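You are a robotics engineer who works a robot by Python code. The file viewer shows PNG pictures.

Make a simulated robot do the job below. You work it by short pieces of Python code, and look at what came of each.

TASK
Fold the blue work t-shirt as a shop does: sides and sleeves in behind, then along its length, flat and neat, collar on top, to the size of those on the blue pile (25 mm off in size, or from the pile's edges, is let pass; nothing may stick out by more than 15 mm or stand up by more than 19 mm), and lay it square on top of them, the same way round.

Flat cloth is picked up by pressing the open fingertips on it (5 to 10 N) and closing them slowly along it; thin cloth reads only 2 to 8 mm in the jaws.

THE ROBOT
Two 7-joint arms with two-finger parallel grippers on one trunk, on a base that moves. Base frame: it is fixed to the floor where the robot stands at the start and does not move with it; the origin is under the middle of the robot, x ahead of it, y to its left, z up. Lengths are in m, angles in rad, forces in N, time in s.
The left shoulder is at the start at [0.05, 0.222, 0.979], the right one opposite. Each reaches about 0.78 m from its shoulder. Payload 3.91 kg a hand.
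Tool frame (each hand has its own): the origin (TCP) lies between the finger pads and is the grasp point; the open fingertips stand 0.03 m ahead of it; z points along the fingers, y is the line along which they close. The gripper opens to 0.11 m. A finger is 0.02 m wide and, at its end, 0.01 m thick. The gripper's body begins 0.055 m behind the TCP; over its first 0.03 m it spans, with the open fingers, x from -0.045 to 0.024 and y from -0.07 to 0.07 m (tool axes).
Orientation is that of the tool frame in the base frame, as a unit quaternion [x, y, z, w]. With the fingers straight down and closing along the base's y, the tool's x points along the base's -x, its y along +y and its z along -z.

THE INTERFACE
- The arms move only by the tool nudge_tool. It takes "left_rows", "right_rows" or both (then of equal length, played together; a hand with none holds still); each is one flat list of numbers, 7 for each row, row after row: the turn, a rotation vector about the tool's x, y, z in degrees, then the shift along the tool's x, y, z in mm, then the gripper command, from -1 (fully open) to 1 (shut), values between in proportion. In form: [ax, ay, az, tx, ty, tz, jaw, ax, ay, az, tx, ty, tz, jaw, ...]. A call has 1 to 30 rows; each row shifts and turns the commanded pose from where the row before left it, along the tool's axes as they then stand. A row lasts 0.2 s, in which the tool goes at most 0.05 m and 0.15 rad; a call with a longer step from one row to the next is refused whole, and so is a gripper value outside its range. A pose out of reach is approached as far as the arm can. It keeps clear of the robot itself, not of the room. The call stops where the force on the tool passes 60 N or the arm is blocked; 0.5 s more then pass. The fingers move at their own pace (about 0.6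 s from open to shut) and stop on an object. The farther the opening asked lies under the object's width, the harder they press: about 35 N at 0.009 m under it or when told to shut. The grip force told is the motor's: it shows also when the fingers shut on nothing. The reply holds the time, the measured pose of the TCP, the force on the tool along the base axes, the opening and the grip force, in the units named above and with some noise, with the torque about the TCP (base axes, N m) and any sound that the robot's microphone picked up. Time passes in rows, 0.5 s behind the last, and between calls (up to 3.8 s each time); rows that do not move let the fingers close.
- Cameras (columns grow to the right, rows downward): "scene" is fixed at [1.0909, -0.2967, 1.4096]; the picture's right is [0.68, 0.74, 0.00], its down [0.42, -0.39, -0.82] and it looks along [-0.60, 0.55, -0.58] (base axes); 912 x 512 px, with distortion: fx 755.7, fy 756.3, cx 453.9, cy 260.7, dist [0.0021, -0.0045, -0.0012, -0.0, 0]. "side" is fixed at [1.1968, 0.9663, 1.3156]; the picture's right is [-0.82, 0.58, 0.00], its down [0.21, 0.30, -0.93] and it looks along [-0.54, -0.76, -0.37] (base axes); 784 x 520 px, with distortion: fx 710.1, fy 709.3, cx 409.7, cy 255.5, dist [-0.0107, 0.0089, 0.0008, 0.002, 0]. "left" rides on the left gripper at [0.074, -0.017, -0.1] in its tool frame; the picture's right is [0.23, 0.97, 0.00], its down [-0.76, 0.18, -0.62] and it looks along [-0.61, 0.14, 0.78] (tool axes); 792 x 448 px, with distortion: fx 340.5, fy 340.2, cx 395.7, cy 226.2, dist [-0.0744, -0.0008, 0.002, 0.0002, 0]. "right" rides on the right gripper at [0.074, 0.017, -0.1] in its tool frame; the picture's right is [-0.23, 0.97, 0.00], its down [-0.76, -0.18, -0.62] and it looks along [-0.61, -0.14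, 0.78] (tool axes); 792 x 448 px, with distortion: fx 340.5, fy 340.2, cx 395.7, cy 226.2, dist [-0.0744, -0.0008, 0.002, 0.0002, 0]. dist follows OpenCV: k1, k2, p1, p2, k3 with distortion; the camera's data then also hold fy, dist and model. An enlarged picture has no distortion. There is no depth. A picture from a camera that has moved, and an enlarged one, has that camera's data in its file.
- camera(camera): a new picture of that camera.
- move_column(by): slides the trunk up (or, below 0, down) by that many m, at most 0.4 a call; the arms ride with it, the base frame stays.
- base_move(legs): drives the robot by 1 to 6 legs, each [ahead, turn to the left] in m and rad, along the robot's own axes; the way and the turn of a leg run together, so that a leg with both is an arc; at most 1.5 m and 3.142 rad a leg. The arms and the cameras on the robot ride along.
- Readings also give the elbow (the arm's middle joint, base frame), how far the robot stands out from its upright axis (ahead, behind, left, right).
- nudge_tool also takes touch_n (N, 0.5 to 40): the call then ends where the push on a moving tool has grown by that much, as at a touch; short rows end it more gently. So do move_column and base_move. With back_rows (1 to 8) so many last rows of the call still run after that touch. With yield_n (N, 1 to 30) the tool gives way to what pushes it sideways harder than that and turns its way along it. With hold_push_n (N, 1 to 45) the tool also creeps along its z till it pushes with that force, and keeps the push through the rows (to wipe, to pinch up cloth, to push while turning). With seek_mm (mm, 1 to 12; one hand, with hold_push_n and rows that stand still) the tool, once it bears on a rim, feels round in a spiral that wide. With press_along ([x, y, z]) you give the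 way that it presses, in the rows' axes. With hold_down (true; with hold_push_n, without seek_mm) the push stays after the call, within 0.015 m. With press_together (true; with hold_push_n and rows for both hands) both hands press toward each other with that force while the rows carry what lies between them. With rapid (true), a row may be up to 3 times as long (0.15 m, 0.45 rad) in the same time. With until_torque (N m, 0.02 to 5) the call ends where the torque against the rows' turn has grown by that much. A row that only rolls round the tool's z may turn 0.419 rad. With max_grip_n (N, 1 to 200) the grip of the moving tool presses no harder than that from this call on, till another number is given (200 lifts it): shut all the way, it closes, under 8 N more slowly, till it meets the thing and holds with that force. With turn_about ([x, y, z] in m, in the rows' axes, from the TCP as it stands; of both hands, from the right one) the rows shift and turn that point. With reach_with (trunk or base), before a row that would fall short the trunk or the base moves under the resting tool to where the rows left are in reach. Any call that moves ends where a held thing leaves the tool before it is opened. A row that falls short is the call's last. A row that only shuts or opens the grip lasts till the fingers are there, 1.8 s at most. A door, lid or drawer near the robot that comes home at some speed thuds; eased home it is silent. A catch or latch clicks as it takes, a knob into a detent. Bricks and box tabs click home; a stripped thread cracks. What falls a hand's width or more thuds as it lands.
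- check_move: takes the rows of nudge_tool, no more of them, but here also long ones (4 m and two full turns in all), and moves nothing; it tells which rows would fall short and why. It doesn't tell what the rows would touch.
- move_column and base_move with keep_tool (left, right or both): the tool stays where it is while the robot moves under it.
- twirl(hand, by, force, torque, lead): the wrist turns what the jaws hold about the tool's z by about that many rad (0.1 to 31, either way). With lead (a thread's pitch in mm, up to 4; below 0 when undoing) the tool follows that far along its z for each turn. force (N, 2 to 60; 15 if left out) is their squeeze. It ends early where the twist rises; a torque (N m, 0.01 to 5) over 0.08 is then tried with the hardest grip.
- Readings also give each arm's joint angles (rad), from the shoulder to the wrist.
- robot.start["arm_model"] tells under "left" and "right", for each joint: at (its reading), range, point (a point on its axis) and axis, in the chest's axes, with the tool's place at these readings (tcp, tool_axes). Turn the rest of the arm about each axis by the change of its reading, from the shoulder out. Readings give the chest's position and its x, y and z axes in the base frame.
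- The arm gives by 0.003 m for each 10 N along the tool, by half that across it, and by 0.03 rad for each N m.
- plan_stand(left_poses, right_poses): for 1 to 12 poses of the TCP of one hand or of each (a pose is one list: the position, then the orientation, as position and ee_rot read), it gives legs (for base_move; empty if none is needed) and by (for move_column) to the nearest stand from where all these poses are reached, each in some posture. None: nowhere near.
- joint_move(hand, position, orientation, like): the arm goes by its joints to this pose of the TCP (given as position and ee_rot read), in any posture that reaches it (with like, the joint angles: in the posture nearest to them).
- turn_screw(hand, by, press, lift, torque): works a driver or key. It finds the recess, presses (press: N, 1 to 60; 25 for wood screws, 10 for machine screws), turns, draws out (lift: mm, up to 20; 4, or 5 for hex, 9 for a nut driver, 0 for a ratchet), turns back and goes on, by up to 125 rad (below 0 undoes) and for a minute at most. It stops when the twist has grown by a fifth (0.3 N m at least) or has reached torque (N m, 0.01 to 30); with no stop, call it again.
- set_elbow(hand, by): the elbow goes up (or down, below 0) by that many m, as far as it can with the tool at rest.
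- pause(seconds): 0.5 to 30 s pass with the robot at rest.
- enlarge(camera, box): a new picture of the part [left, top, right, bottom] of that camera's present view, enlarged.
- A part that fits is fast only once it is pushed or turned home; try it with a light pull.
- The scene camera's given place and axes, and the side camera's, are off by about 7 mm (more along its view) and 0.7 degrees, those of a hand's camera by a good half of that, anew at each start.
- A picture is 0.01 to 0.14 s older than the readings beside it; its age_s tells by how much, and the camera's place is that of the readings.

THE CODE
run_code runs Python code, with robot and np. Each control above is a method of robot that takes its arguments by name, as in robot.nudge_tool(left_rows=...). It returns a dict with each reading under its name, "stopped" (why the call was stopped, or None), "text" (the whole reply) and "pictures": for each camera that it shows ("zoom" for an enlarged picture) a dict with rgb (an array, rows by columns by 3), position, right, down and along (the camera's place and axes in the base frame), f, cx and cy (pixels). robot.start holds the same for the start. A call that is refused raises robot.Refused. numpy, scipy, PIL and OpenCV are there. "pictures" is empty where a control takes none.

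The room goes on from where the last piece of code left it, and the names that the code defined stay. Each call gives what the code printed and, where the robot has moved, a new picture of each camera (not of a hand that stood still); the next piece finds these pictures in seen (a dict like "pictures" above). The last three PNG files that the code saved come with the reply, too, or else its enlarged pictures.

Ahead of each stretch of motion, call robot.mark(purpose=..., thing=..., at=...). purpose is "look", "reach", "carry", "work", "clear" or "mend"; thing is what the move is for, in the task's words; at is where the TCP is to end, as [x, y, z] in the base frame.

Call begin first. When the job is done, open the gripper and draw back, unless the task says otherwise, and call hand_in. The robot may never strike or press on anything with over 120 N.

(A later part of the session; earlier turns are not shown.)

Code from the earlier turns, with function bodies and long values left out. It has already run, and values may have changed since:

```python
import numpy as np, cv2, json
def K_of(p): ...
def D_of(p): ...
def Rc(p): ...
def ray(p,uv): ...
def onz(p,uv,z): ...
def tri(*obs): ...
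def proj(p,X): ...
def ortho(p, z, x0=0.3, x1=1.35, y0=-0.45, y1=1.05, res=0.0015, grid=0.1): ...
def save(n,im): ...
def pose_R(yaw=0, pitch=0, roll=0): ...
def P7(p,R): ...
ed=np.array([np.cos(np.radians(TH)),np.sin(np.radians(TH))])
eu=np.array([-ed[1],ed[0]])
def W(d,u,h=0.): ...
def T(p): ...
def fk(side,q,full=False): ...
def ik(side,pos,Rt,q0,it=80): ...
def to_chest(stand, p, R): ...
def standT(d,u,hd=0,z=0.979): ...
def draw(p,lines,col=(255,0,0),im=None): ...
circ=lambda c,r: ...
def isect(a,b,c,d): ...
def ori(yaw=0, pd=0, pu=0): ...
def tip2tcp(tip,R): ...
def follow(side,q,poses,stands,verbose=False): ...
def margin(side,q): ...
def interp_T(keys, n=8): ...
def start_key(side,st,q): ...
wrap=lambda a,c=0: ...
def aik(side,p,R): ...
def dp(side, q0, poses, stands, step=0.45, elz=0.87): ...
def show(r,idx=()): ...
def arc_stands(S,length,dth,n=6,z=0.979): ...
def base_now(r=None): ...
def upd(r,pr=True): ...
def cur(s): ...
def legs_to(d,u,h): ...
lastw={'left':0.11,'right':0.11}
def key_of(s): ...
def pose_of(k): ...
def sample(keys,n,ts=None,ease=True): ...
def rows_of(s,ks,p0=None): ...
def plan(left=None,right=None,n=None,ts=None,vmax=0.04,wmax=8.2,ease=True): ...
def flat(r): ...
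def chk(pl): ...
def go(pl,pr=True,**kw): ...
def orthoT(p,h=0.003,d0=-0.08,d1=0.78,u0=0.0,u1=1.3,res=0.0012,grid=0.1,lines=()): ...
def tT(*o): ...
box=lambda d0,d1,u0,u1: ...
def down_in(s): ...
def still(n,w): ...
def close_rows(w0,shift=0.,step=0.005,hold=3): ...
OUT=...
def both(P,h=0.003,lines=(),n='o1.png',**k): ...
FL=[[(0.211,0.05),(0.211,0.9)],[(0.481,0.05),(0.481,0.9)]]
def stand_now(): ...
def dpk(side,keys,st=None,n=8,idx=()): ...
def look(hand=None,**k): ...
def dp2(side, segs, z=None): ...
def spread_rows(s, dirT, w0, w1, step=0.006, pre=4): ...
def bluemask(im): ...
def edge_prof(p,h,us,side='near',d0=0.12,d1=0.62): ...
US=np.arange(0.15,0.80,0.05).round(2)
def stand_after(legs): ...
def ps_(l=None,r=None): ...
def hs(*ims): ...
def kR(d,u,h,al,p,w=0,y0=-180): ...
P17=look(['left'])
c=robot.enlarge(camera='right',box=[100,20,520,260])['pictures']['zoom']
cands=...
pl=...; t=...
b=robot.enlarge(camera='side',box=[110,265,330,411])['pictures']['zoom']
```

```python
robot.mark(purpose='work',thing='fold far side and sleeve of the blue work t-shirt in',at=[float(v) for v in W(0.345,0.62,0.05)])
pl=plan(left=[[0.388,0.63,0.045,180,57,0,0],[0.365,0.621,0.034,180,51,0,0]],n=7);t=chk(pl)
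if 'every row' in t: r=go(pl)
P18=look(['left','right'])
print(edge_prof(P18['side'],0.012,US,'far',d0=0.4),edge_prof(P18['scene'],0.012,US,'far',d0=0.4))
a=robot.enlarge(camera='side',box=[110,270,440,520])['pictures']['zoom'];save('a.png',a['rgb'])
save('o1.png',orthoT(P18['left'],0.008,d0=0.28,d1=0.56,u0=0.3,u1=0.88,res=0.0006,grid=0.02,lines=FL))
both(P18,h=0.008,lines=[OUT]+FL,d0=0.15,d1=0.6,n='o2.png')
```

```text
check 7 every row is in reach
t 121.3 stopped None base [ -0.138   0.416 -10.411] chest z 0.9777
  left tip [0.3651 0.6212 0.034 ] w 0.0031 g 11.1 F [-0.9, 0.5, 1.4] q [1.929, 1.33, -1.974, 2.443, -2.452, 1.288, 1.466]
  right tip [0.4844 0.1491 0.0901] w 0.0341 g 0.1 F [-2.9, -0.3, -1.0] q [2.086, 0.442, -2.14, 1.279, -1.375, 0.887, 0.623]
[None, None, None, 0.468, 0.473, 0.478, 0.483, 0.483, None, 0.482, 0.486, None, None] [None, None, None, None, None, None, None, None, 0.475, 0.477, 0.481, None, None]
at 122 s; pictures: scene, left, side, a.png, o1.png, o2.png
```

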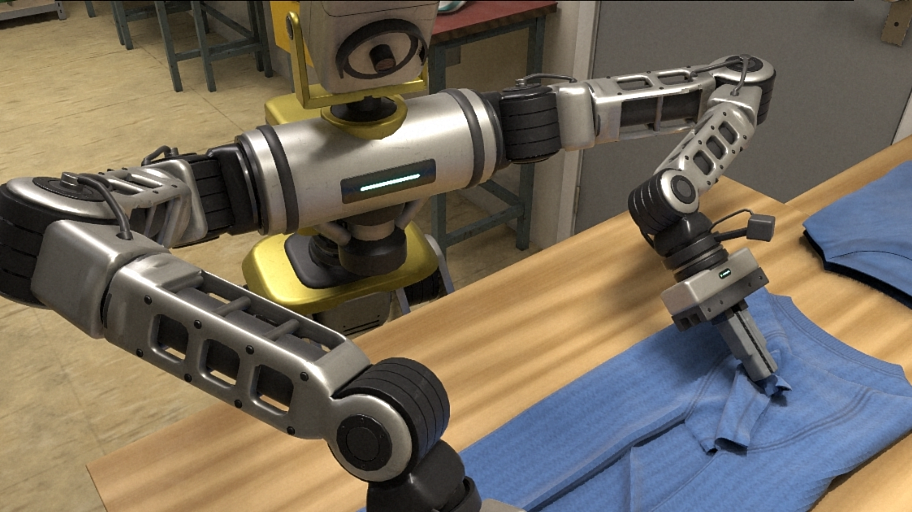

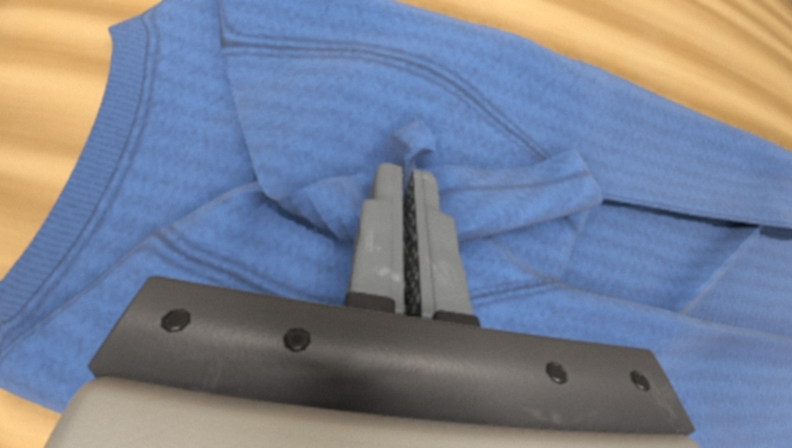

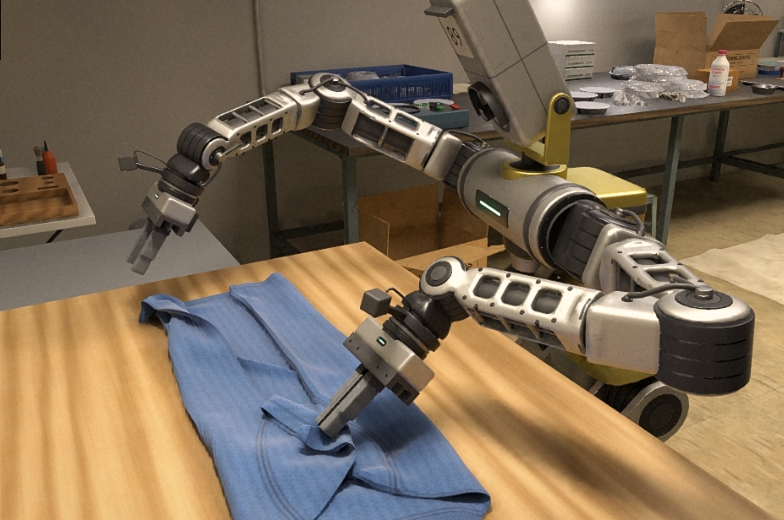

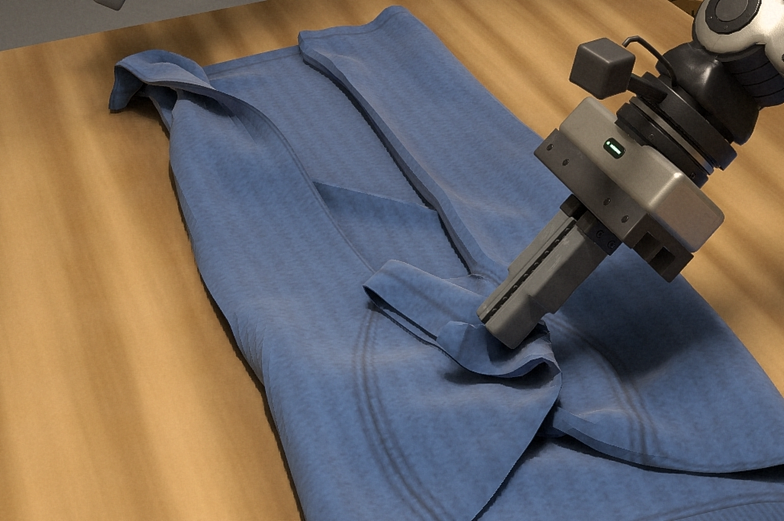

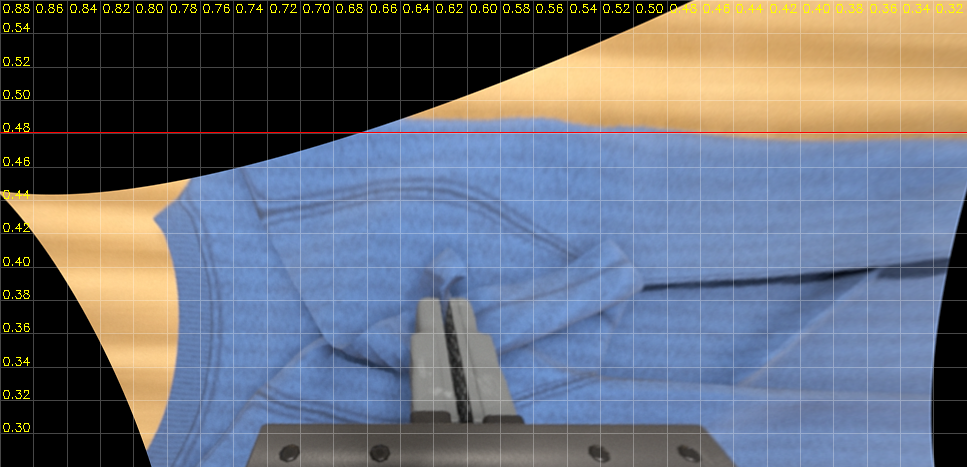

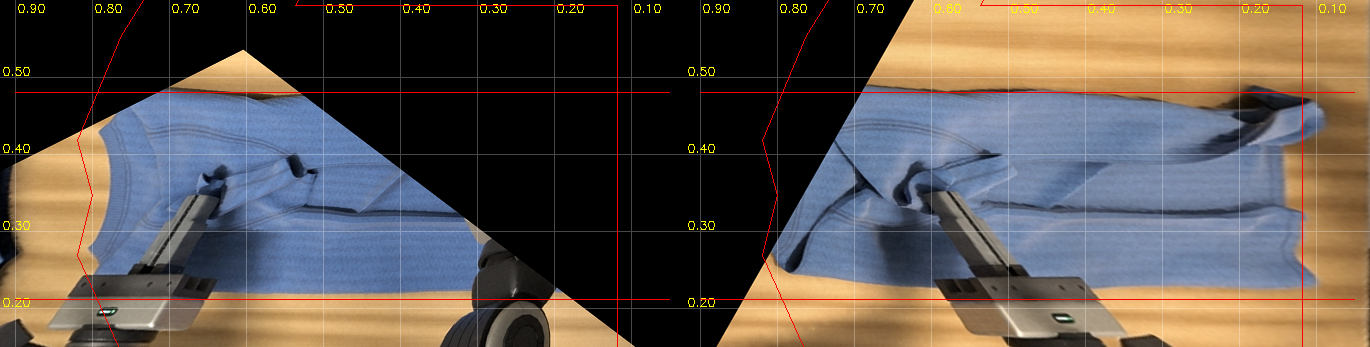

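```python
robot.mark(purpose='mend',thing='turn over far hem corner and sleeve tip of the blue work t-shirt',at=[float(v) for v in W(0.375,0.11,0.04)])
kl=[[0.362,0.62,0.024,180,46,0,0],[0.362,0.62,0.024,180,44,0,0.045],[0.37,0.62,0.06,172,30,0,0.045],[0.405,0.622,0.08,135,12,0,0.025],[0.432,0.622,0.07,95,1,0,0.004]]
kr=[[0.485,0.17,0.09,-180,32,0,0.03],[0.48,0.215,0.085,-180,26,0,0.015],[0.472,0.265,0.07,-180,18,0,0.003],[0.463,0.293,0.045,-180,13,0,0.003],[0.458,0.293,0.019,-180,12,0,0.003]]
pl=plan(left=kl,right=kr,ts=[0,0.08,0.24,0.42,0.7,1]);t=chk(pl)
if 'every row' in t: r=go(pl)
a=robot.enlarge(camera='side',box=[110,270,440,520])['pictures']['zoom'];save('a.png',a['rgb'])
Za=robot.enlarge(camera='scene',box=[660,300,900,500])['pictures']['zoom'];save('b.png',Za['rgb'])
```

```text
check 26 every row is in reach
t 127.7 stopped None base [ -0.138   0.416 -10.411] chest z 0.9781
  left tip [0.4323 0.6218 0.0694] w 0.0047 g 0.0 F [0.7, 1.5, 1.1] q [1.955, 0.808, -1.813, 1.318, -1.332, 1.667, -0.812]
  right tip [0.4581 0.2931 0.0187] w 0.0 g 17.3 F [-0.7, 0.6, 0.9] q [1.874, -0.014, -2.037, 0.831, -1.145, 1.279, 0.579]
at 128 s; pictures: scene, right, left, side, a.png, b.png
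```

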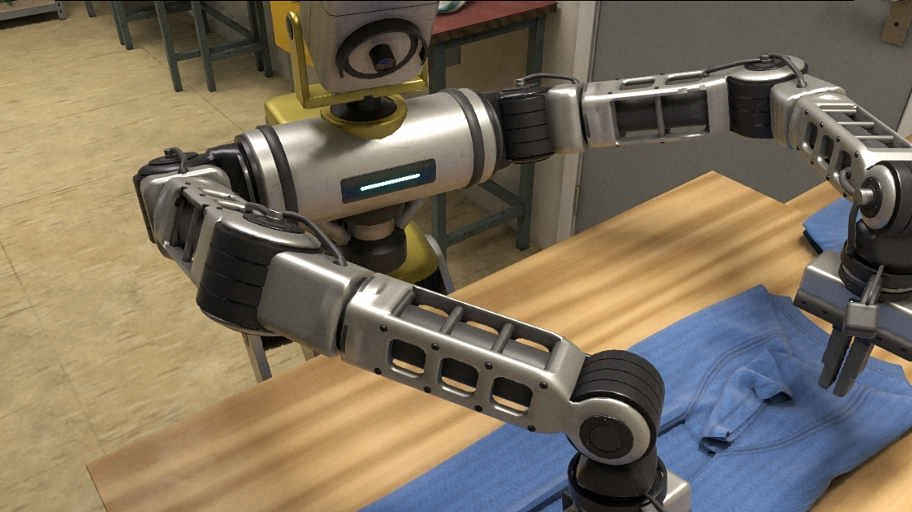

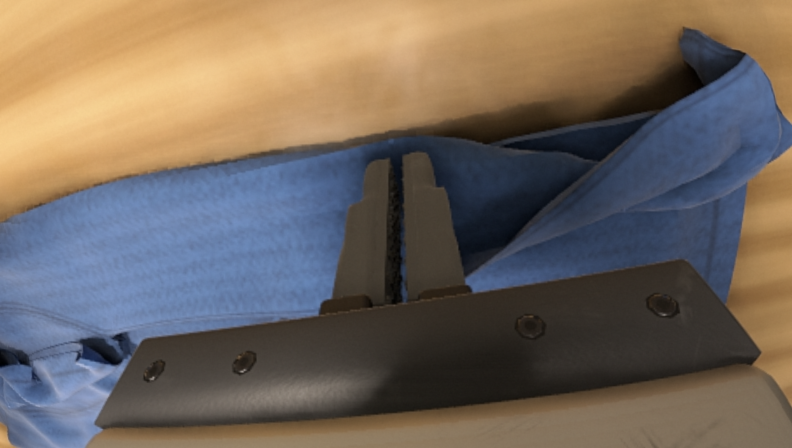

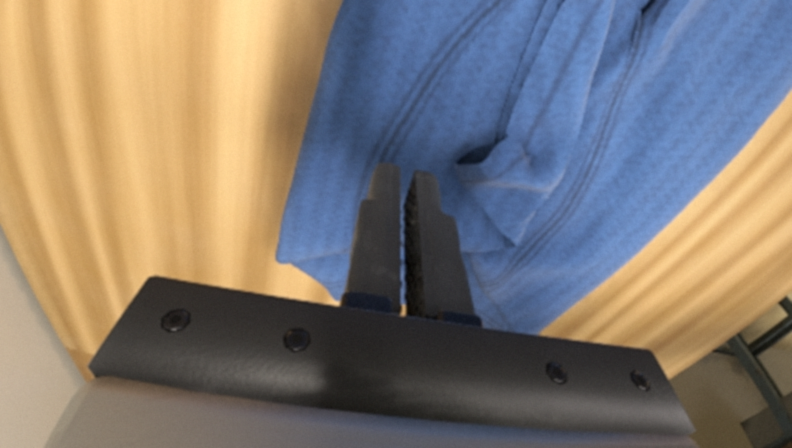

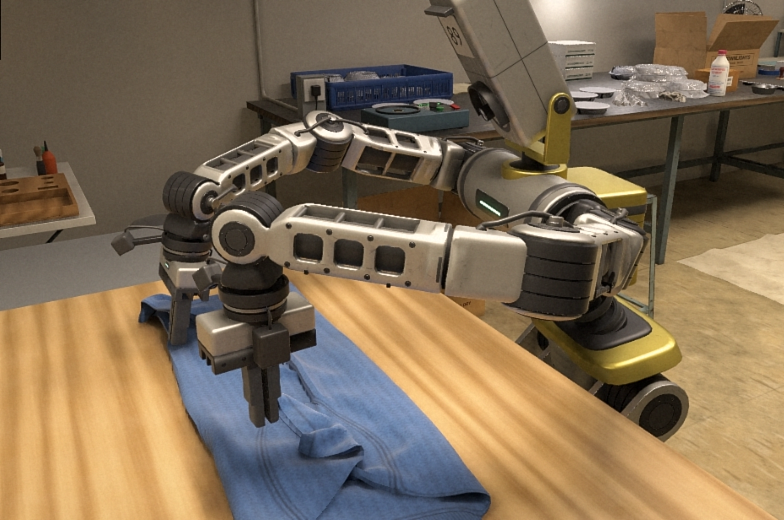

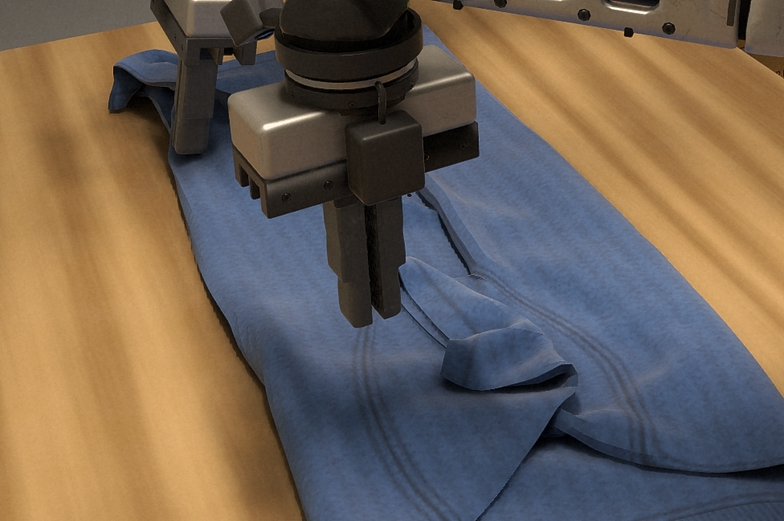

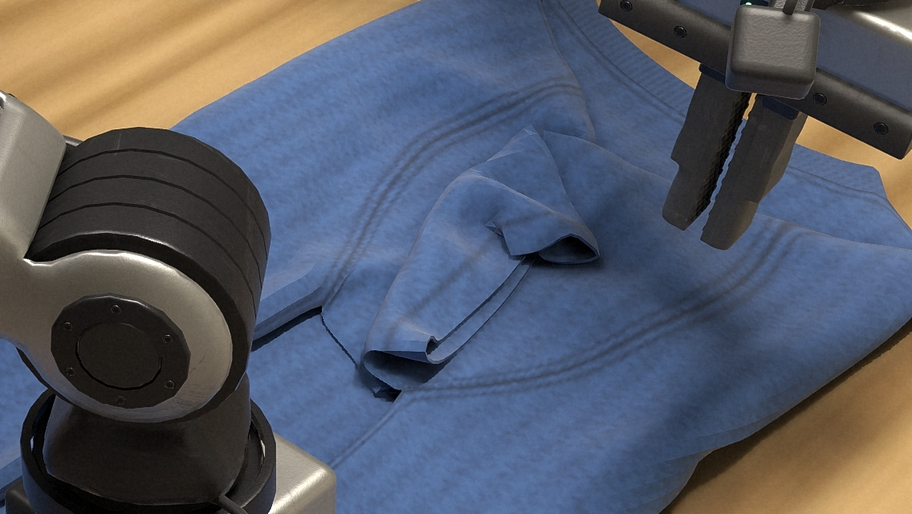

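```python
pl=plan(right=[[0.435,0.262,0.014,-180,10,0,0.003],[0.407,0.225,0.011,-180,8,0,0.003],[0.39,0.19,0.01,-180,6,0,0.003]],n=12);r=go(pl)
a=robot.enlarge(camera='side',box=[110,265,270,371])['pictures']['zoom'];save('a.png',a['rgb'])
```

```text
t 130.8 stopped None base [ -0.138   0.416 -10.411] chest z 0.9776
  left tip [0.4324 0.622  0.0694] w 0.0047 g 0.1 F [-0.1, 1.0, 0.7] q [1.955, 0.808, -1.813, 1.318, -1.332, 1.667, -0.812]
  right tip [0.3899 0.1905 0.0101] w 0.0028 g 0.0 F [-1.0, 1.2, -0.1] q [1.984, 0.354, -2.105, 1.264, -1.133, 1.267, 0.578]
at 131 s; pictures: scene, right, side, a.png
```

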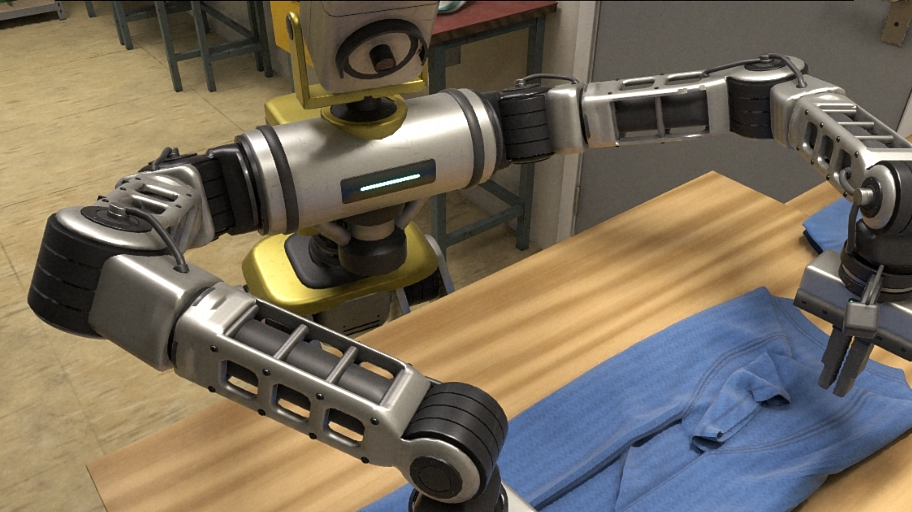

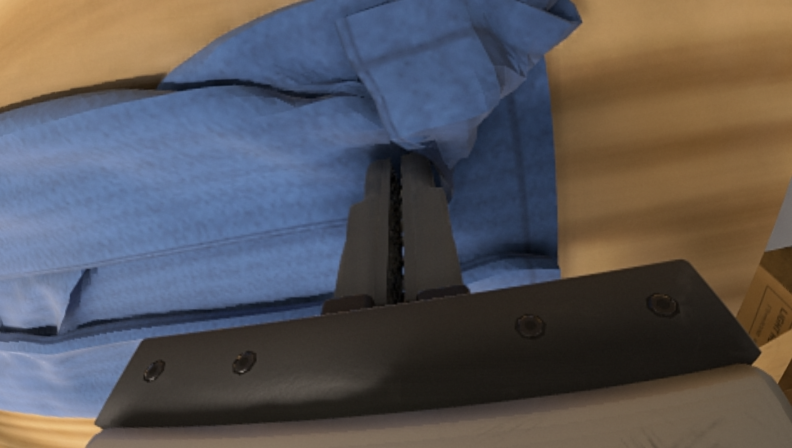

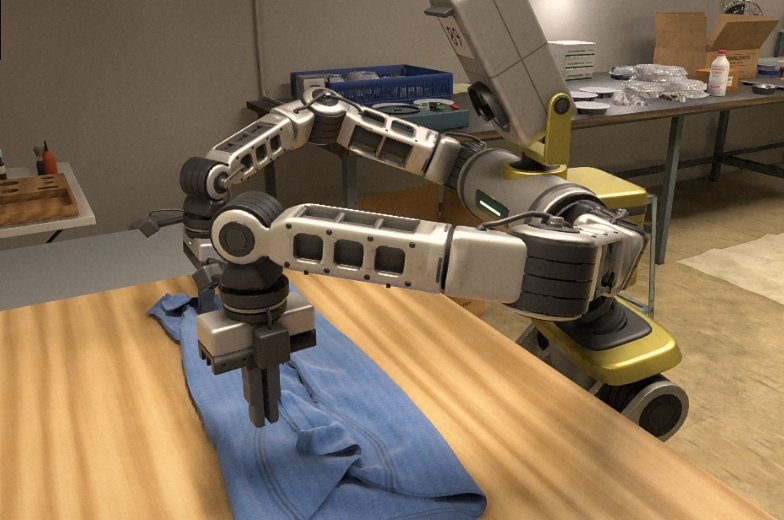

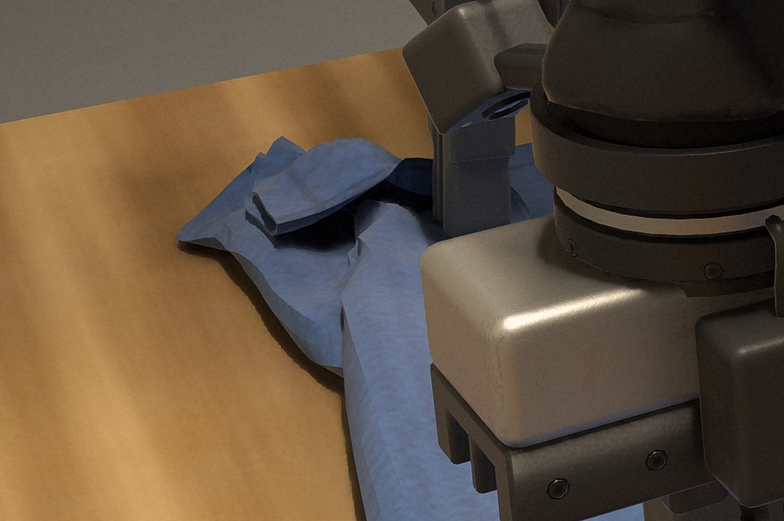

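```python
P19=look(['right','left'])
both(P19,h=0.008,lines=[OUT]+FL,d0=0.15,d1=0.6,n='o2.png')
print(edge_prof(P19['side'],0.012,US,'far',d0=0.4),edge_prof(P19['scene'],0.01,US))
save('o1.png',orthoT(P19['right'],0.01,d0=0.26,d1=0.52,u0=0.08,u1=0.5,res=0.0005,grid=0.02,lines=FL))
c=robot.enlarge(camera='right',box=[150,0,600,255])['pictures']['zoom'];save('c.png',c['rgb'])
```

```text
[None, None, None, 0.45, 0.458, 0.466, 0.47, 0.471, None, 0.477, 0.483, None, None] [None, 0.223, None, None, None, 0.222, 0.221, 0.22, 0.221, 0.223, 0.226, 0.232, 0.24]
at 131 s; pictures: o2.png, o1.png, c.png
```

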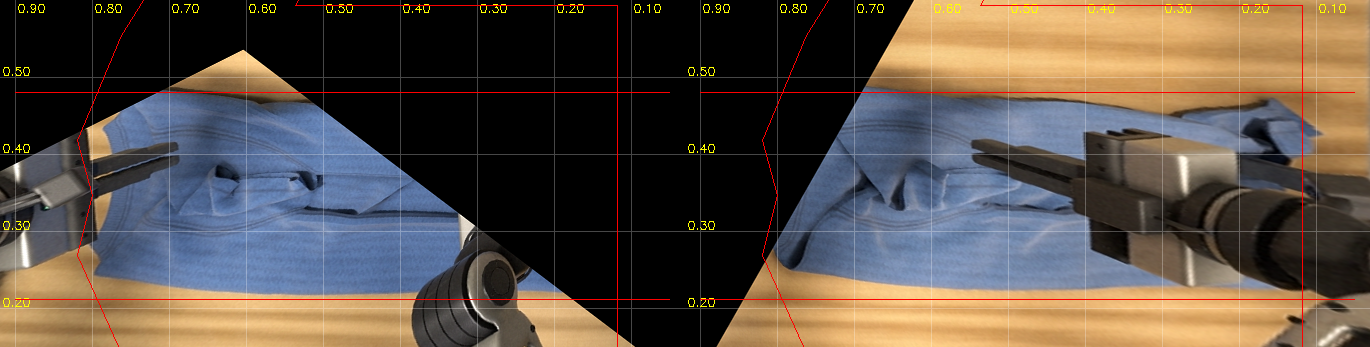

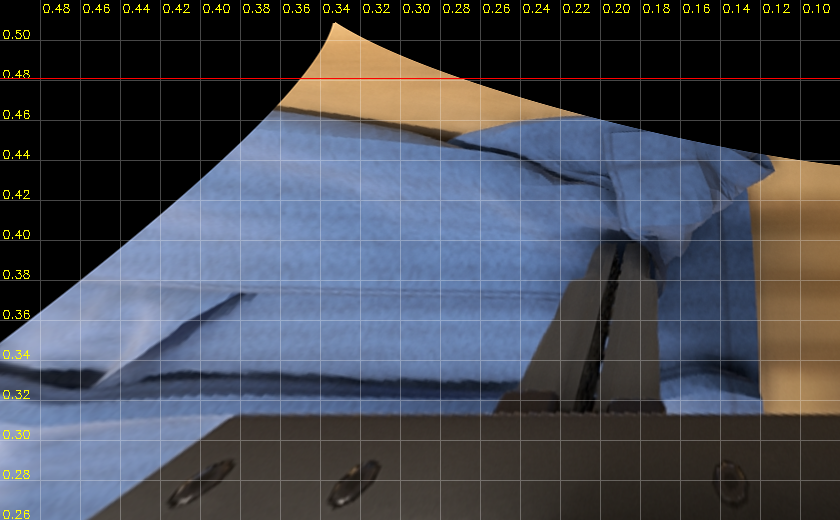

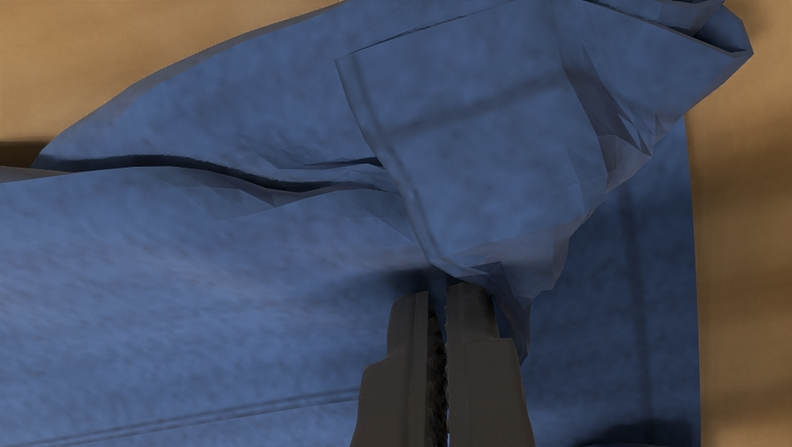

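```python
def spread_rows(s,dirT,w0,w1,step=0.006,pre=4,frac=1.):
    R=cur(s)[1];v=np.r_[dirT[0]*ed+dirT[1]*eu,0];sg=np.sign(v@R[:,1])*frac
    rows=[[0,0,0,0,0,0,1-w0/0.055]]*pre;prev=w0
    for w in np.linspace(w0,w1,int(round((w1-w0)/step))+1)[1:]:
        rows.append([0,0,0,0,sg*1000*(w-prev)/2,0,1-w/0.055]);prev=w
    return flat(rows)
robot.mark(purpose='mend',thing='smooth far sleeve tip of the blue work t-shirt',at=[float(v) for v in W(0.375,0.625,0.038)])
pl=plan(left=[[0.426,0.626,0.012,90,-3,0,0.004]],n=5);r=go(pl)
r=upd(robot.nudge_tool(left_rows=spread_rows('left',(-1,0),0.004,0.108,pre=6),hold_push_n=8,hold_down=True));lastw['left']=0.108
P20=look(['left'])
print(edge_prof(P20['side'],0.012,US,'far',d0=0.4),edge_prof(P20['scene'],0.01,US))
Za=robot.enlarge(camera='scene',box=[620,280,912,500])['pictures']['zoom'];save('a.png',Za['rgb'])
Zb=robot.enlarge(camera='side',box=[190,360,510,520])['pictures']['zoom'];save('b.png',Zb['rgb'])
```

```text
t 132.4 stopped None base [ -0.138   0.416 -10.411] chest z 0.9779
  left tip [0.4257 0.6264 0.0125] w 0.004 g 0.0 F [0.8, 0.2, 1.7] q [1.866, 0.824, -1.861, 1.339, -1.332, 1.59, -0.901]
  right tip [0.3899 0.1909 0.0099] w 0.0028 g 0.0 F [-1.3, 0.8, -0.1] q [1.983, 0.354, -2.105, 1.264, -1.133, 1.267, 0.578]
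t 137.7 stopped None base [ -0.138   0.416 -10.411] chest z 0.9779
  left tip [0.3748 0.6252 0.0067] w 0.106 g 1.3 F [3.0, 0.5, 6.5] q [1.892, 0.974, -1.852, 1.639, -1.368, 1.566, -0.74]
  right tip [0.3897 0.1907 0.0101] w 0.0028 g 0.0 F [-0.8, 0.4, -0.2] q [1.983, 0.354, -2.105, 1.264, -1.133, 1.267, 0.578]
[None, None, None, 0.45, 0.458, 0.466, 0.469, 0.471, 0.473, 0.477, 0.484, None, None] [None, 0.223, None, None, None, 0.222, 0.221, 0.22, 0.221, 0.222, 0.226, 0.232, None]
at 138 s; pictures: scene, left, side, a.png, b.png
```

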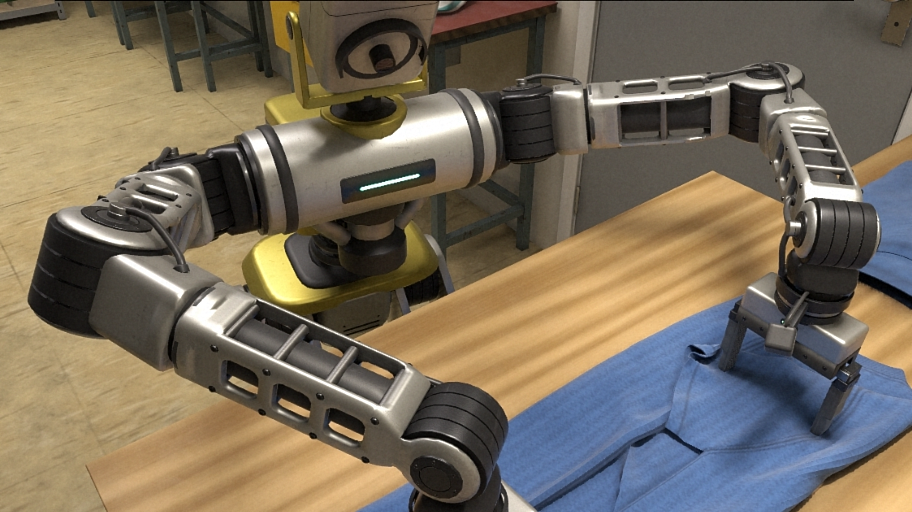

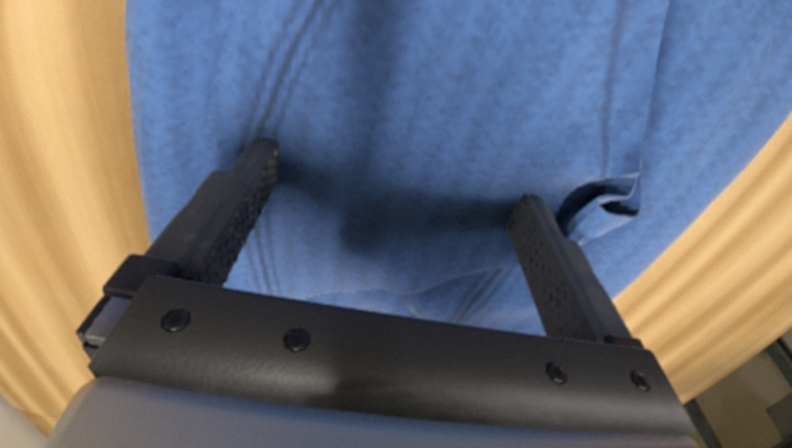

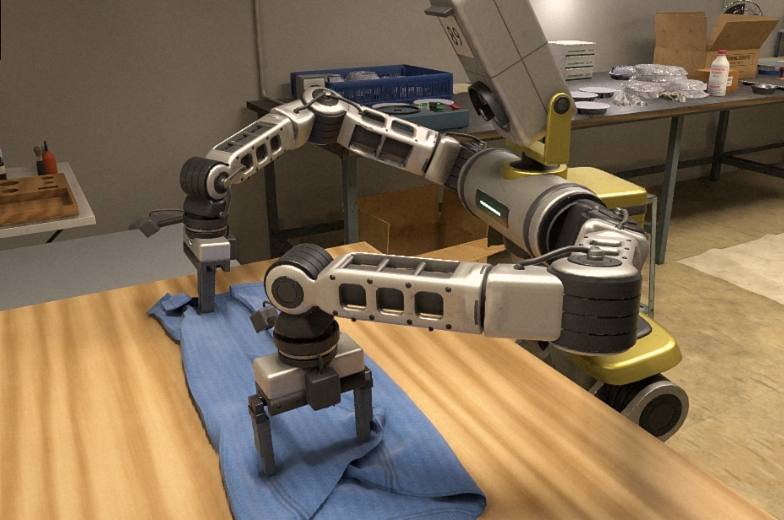

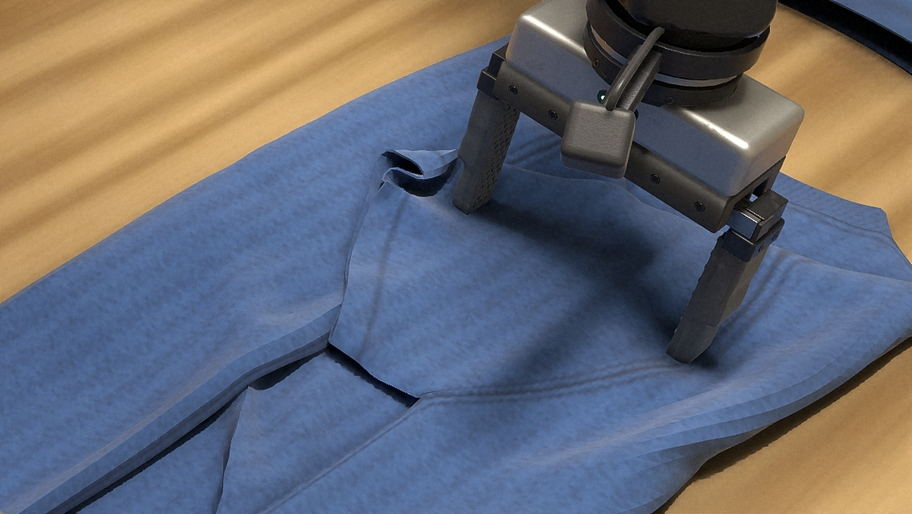

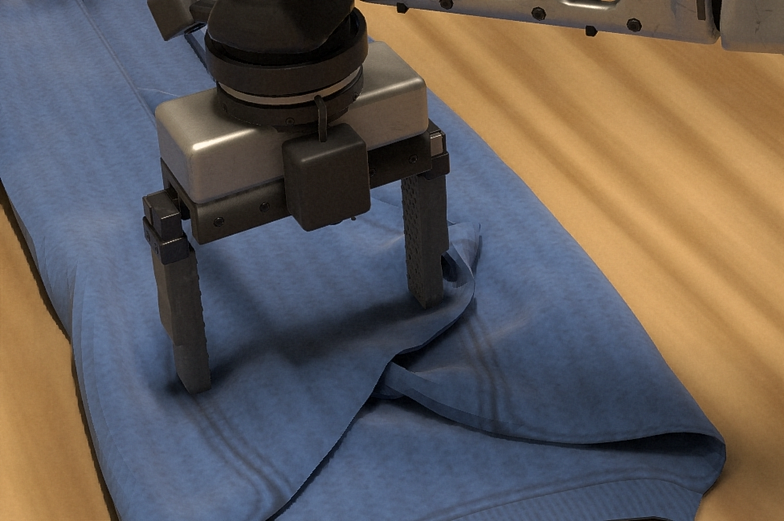

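```python
robot.mark(purpose='mend',thing='turn over far hem corner of the blue work t-shirt',at=[float(v) for v in W(0.378,0.135,0.04)])
pl=plan(right=[[0.384,0.165,0.009,-180,6,0,0.003],[0.38,0.138,0.0085,-180,6,0,0.003]],n=9);r=go(pl)
a=robot.enlarge(camera='side',box=[120,265,280,371])['pictures']['zoom'];save('a.png',a['rgb'])
```

```text
t 140.5 stopped None base [ -0.138   0.416 -10.411] chest z 0.9779
  left tip [0.375  0.6251 0.0064] w 0.106 g 1.2 F [3.0, 0.6, 7.6] q [1.892, 0.974, -1.85, 1.641, -1.37, 1.562, -0.74]
  right tip [0.3803 0.1377 0.0087] w 0.0031 g 0.1 F [-1.3, 1.3, 0.1] q [1.993, 0.482, -2.122, 1.307, -1.162, 1.271, 0.497]
at 141 s; pictures: scene, right, side, a.png
```

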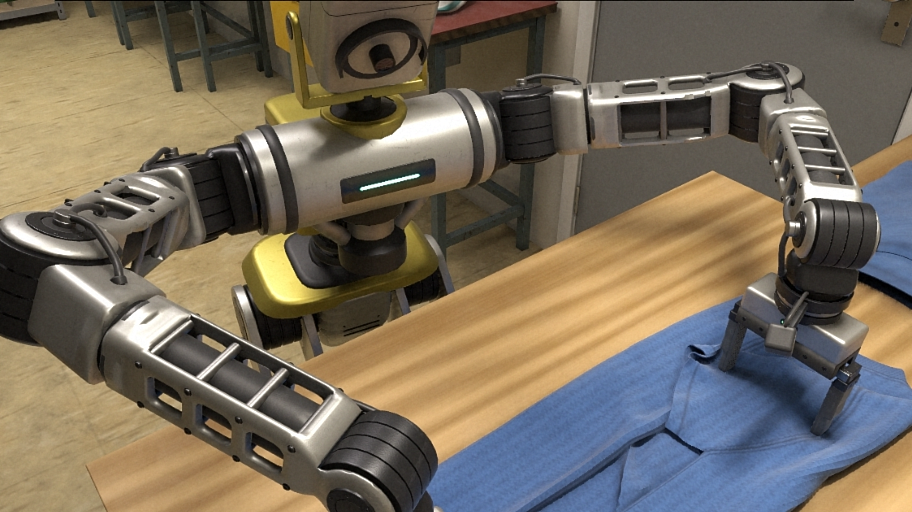

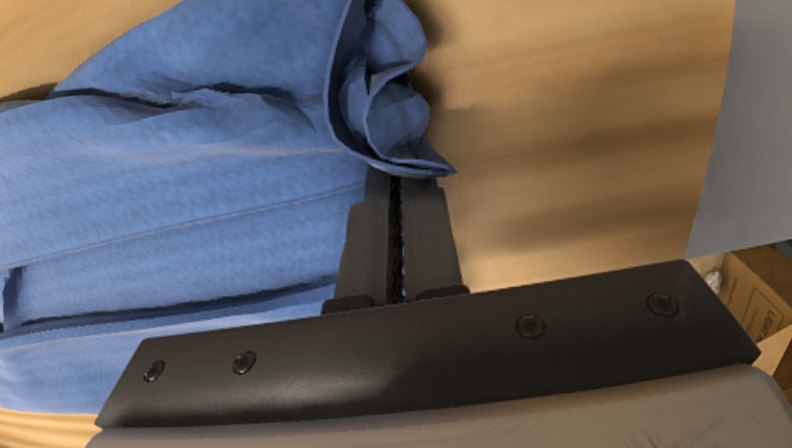

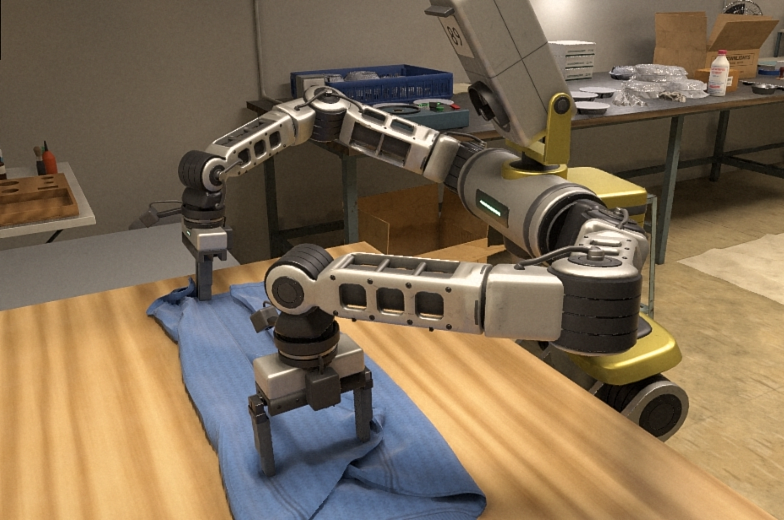

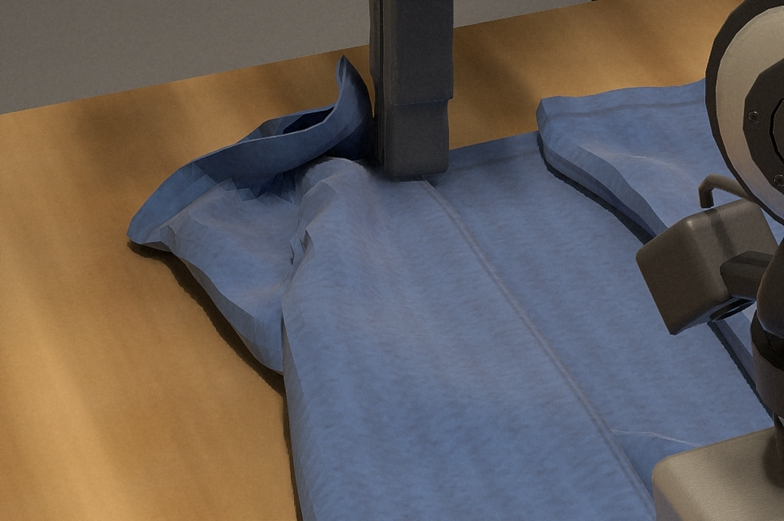

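```python
pl=plan(right=[[0.388,0.11,0.0085,-180,6,0,0.003],[0.395,0.082,0.011,-180,8,0,0.003],[0.41,0.08,0.04,-180,14,0,0.015],[0.435,0.11,0.075,-180,24,0,0.05]],n=16,ts=[0,0.33,0.6,0.8,1]);r=go(pl)
a=robot.enlarge(camera='side',box=[120,265,280,371])['pictures']['zoom'];save('a.png',a['rgb'])
c=robot.enlarge(camera='right',box=[60,90,500,340])['pictures']['zoom'];save('c.png',c['rgb'])
```

```text
t 144.3 stopped None base [ -0.138   0.416 -10.411] chest z 0.9785
  left tip [0.3748 0.6252 0.0063] w 0.106 g 1.7 F [3.4, 0.1, 7.5] q [1.89, 0.977, -1.852, 1.644, -1.372, 1.56, -0.74]
  right tip [0.4344 0.1098 0.0749] w 0.0499 g 0.0 F [-1.6, -1.3, -1.3] q [2.087, 0.557, -2.107, 1.325, -1.293, 1.082, 0.503]
at 144 s; pictures: scene, right, side, a.png, c.png
```

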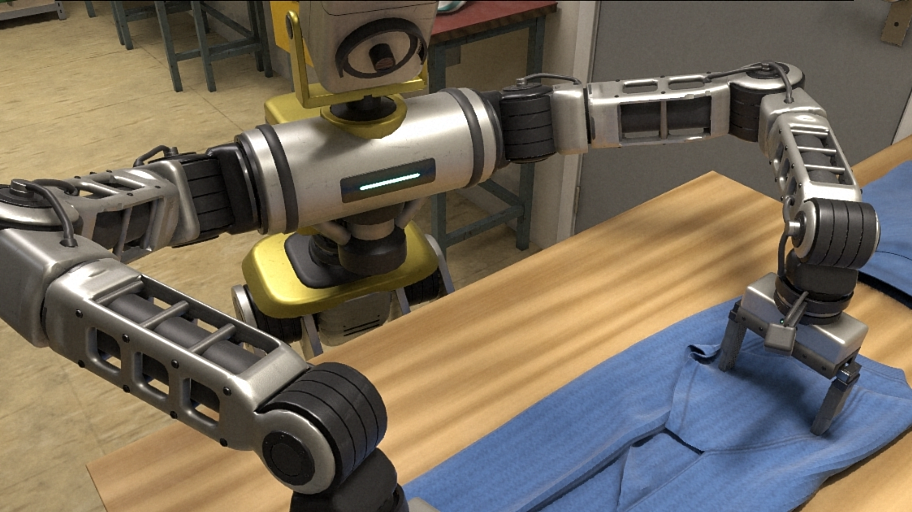

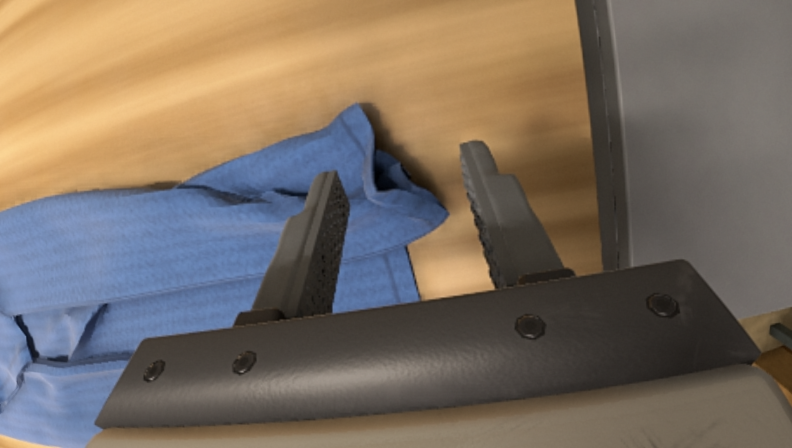

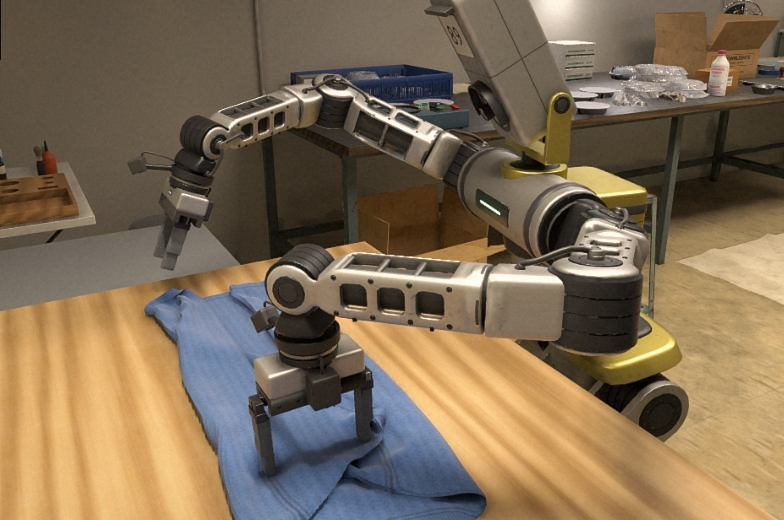

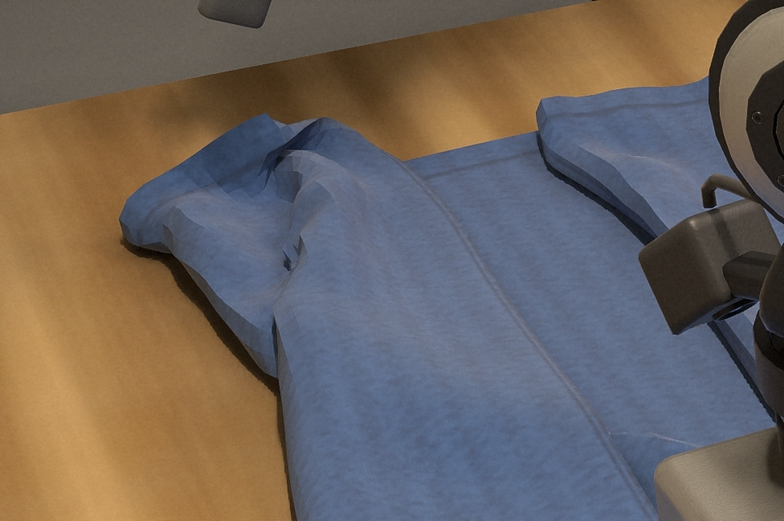

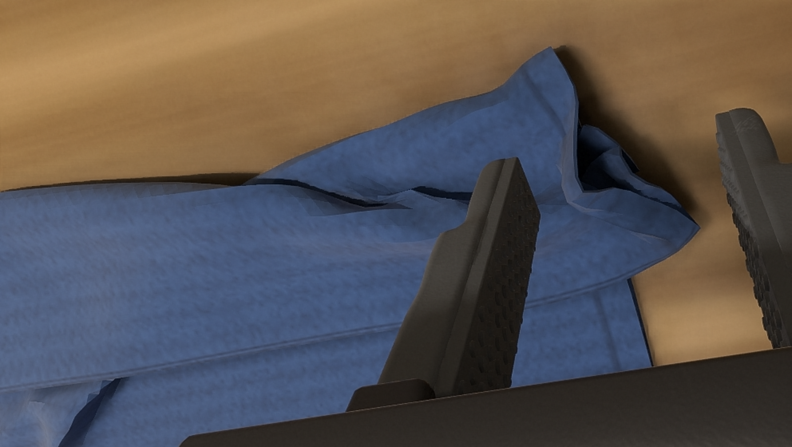

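```python
P21=dict(seen)
save('o1.png',orthoT(c,0.012,d0=0.3,d1=0.52,u0=0.06,u1=0.42,res=0.0004,grid=0.02,lines=FL))
print('far corner',tT((a,(122,225)),(c,(552,47))),'hem kink',tT((a,(267,115)),(c,(570,195))),'corner',tT((a,(325,118)),(c,(700,228))),'crease start',tT((a,(275,330)),(c,(250,182))))
c2=robot.enlarge(camera='right',box=[170,140,320,225])['pictures']['zoom'];save('c.png',c2['rgb'])
c3=robot.enlarge(camera='right',box=[330,130,465,260])['pictures']['zoom'];save('b.png',c3['rgb'])
```

```text
far corner (array([0.4744, 0.1327, 0.0017]), [0.0032, 0.0032]) hem kink (array([0.4214, 0.133 , 0.0303]), [0.0016, 0.0016]) corner (array([0.3943, 0.0887, 0.0056]), [0.0019, 0.0019]) crease start (array([0.4506, 0.265 , 0.0159]), [0.0019, 0.0019])
at 144 s; pictures: o1.png, c.png, b.png
```

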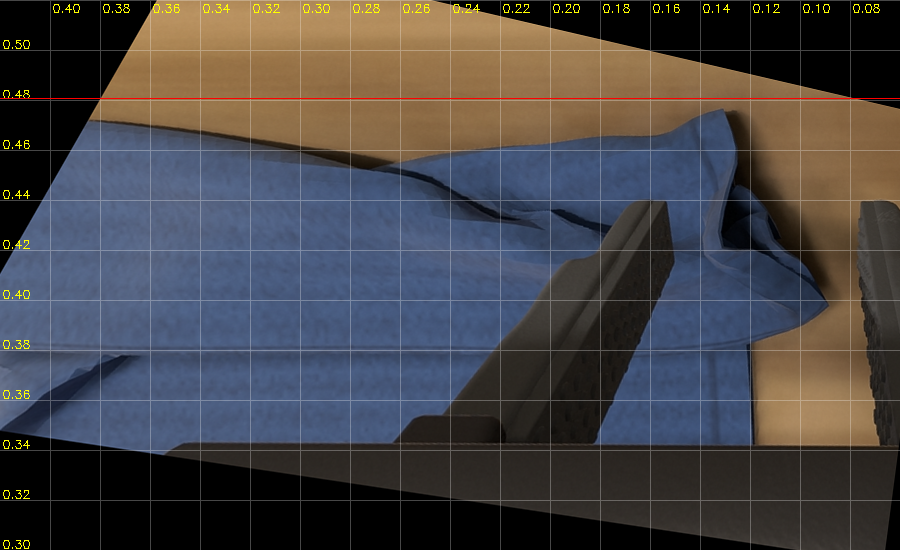

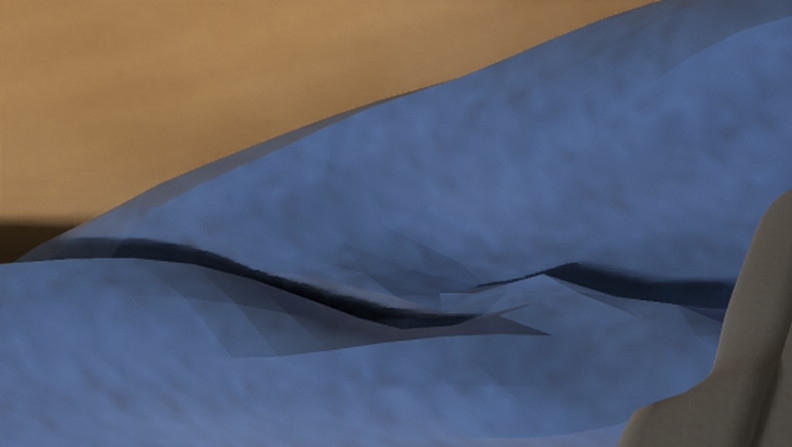

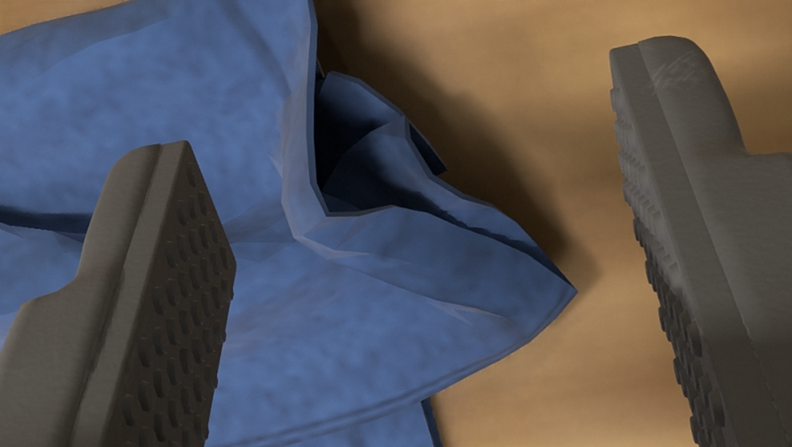

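```python
def kS(d,u,h,dirdeg,lean,tilt,w,y0):
    # closing line at dirdeg from +d toward +u; lean about that line toward its right; tilt>0: finger on the +line side is lower
    c=np.array([np.cos(np.radians(dirdeg)),np.sin(np.radians(dirdeg))]);n=np.array([c[1],-c[0]]);v=lean*n-tilt*c
    return [d,u,h,y0,v[0],v[1],w]
k1=kS(0.449,0.19,0.05,28,24,4,0.004,-242);k2=kS(0.450,0.19,0.017,28,24,4,0.004,-242)
print(dpk('right',[k1,k2]))
pl=plan(right=[k1,k2],ts=[0,0.75,1]);t=chk(pl)
robot.mark(purpose='mend',thing='smooth far flap of the blue work t-shirt at the hem',at=[float(v) for v in W(0.41,0.17,0.035)])
if 'every row' in t:
    r=go(pl)
    r=upd(robot.nudge_tool(right_rows=spread_rows('right',(-0.88,-0.47),0.004,0.094,pre=6),hold_push_n=6,press_along=down_in('right')));lastw['right']=0.094
a=robot.enlarge(camera='side',box=[120,265,280,371])['pictures']['zoom'];save('a.png',a['rgb'])
```

```text
{'ok': True, 'margin': 0.39, 'Dmax': np.float64(0.561), 'Dmin': np.float64(0.495)}
check 16 every row is in reach
t 148.0 stopped None base [ -0.138   0.416 -10.411] chest z 0.9793
  left tip [0.3748 0.6252 0.0063] w 0.106 g 1.4 F [2.4, 0.2, 8.1] q [1.888, 0.976, -1.852, 1.642, -1.372, 1.559, -0.74]
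  right tip [0.4498 0.1904 0.0174] w 0.0037 g 0.0 F [-0.5, -0.3, -0.9] q [1.873, -0.026, -2.164, 0.787, -1.347, 1.477, 1.614]
t 152.6 stopped None base [ -0.138   0.416 -10.411] chest z 0.9794
  left tip [0.3747 0.6253 0.0063] w 0.106 g 0.9 F [2.2, 0.9, 8.6] q [1.888, 0.976, -1.852, 1.642, -1.372, 1.559, -0.74]
  right tip [0.4121 0.1718 0.008 ] w 0.0939 g 1.1 F [2.8, 0.4, 5.7] q [1.963, 0.152, -2.18, 1.162, -1.388, 1.398, 1.796]
at 153 s; pictures: scene, right, side, a.png
```

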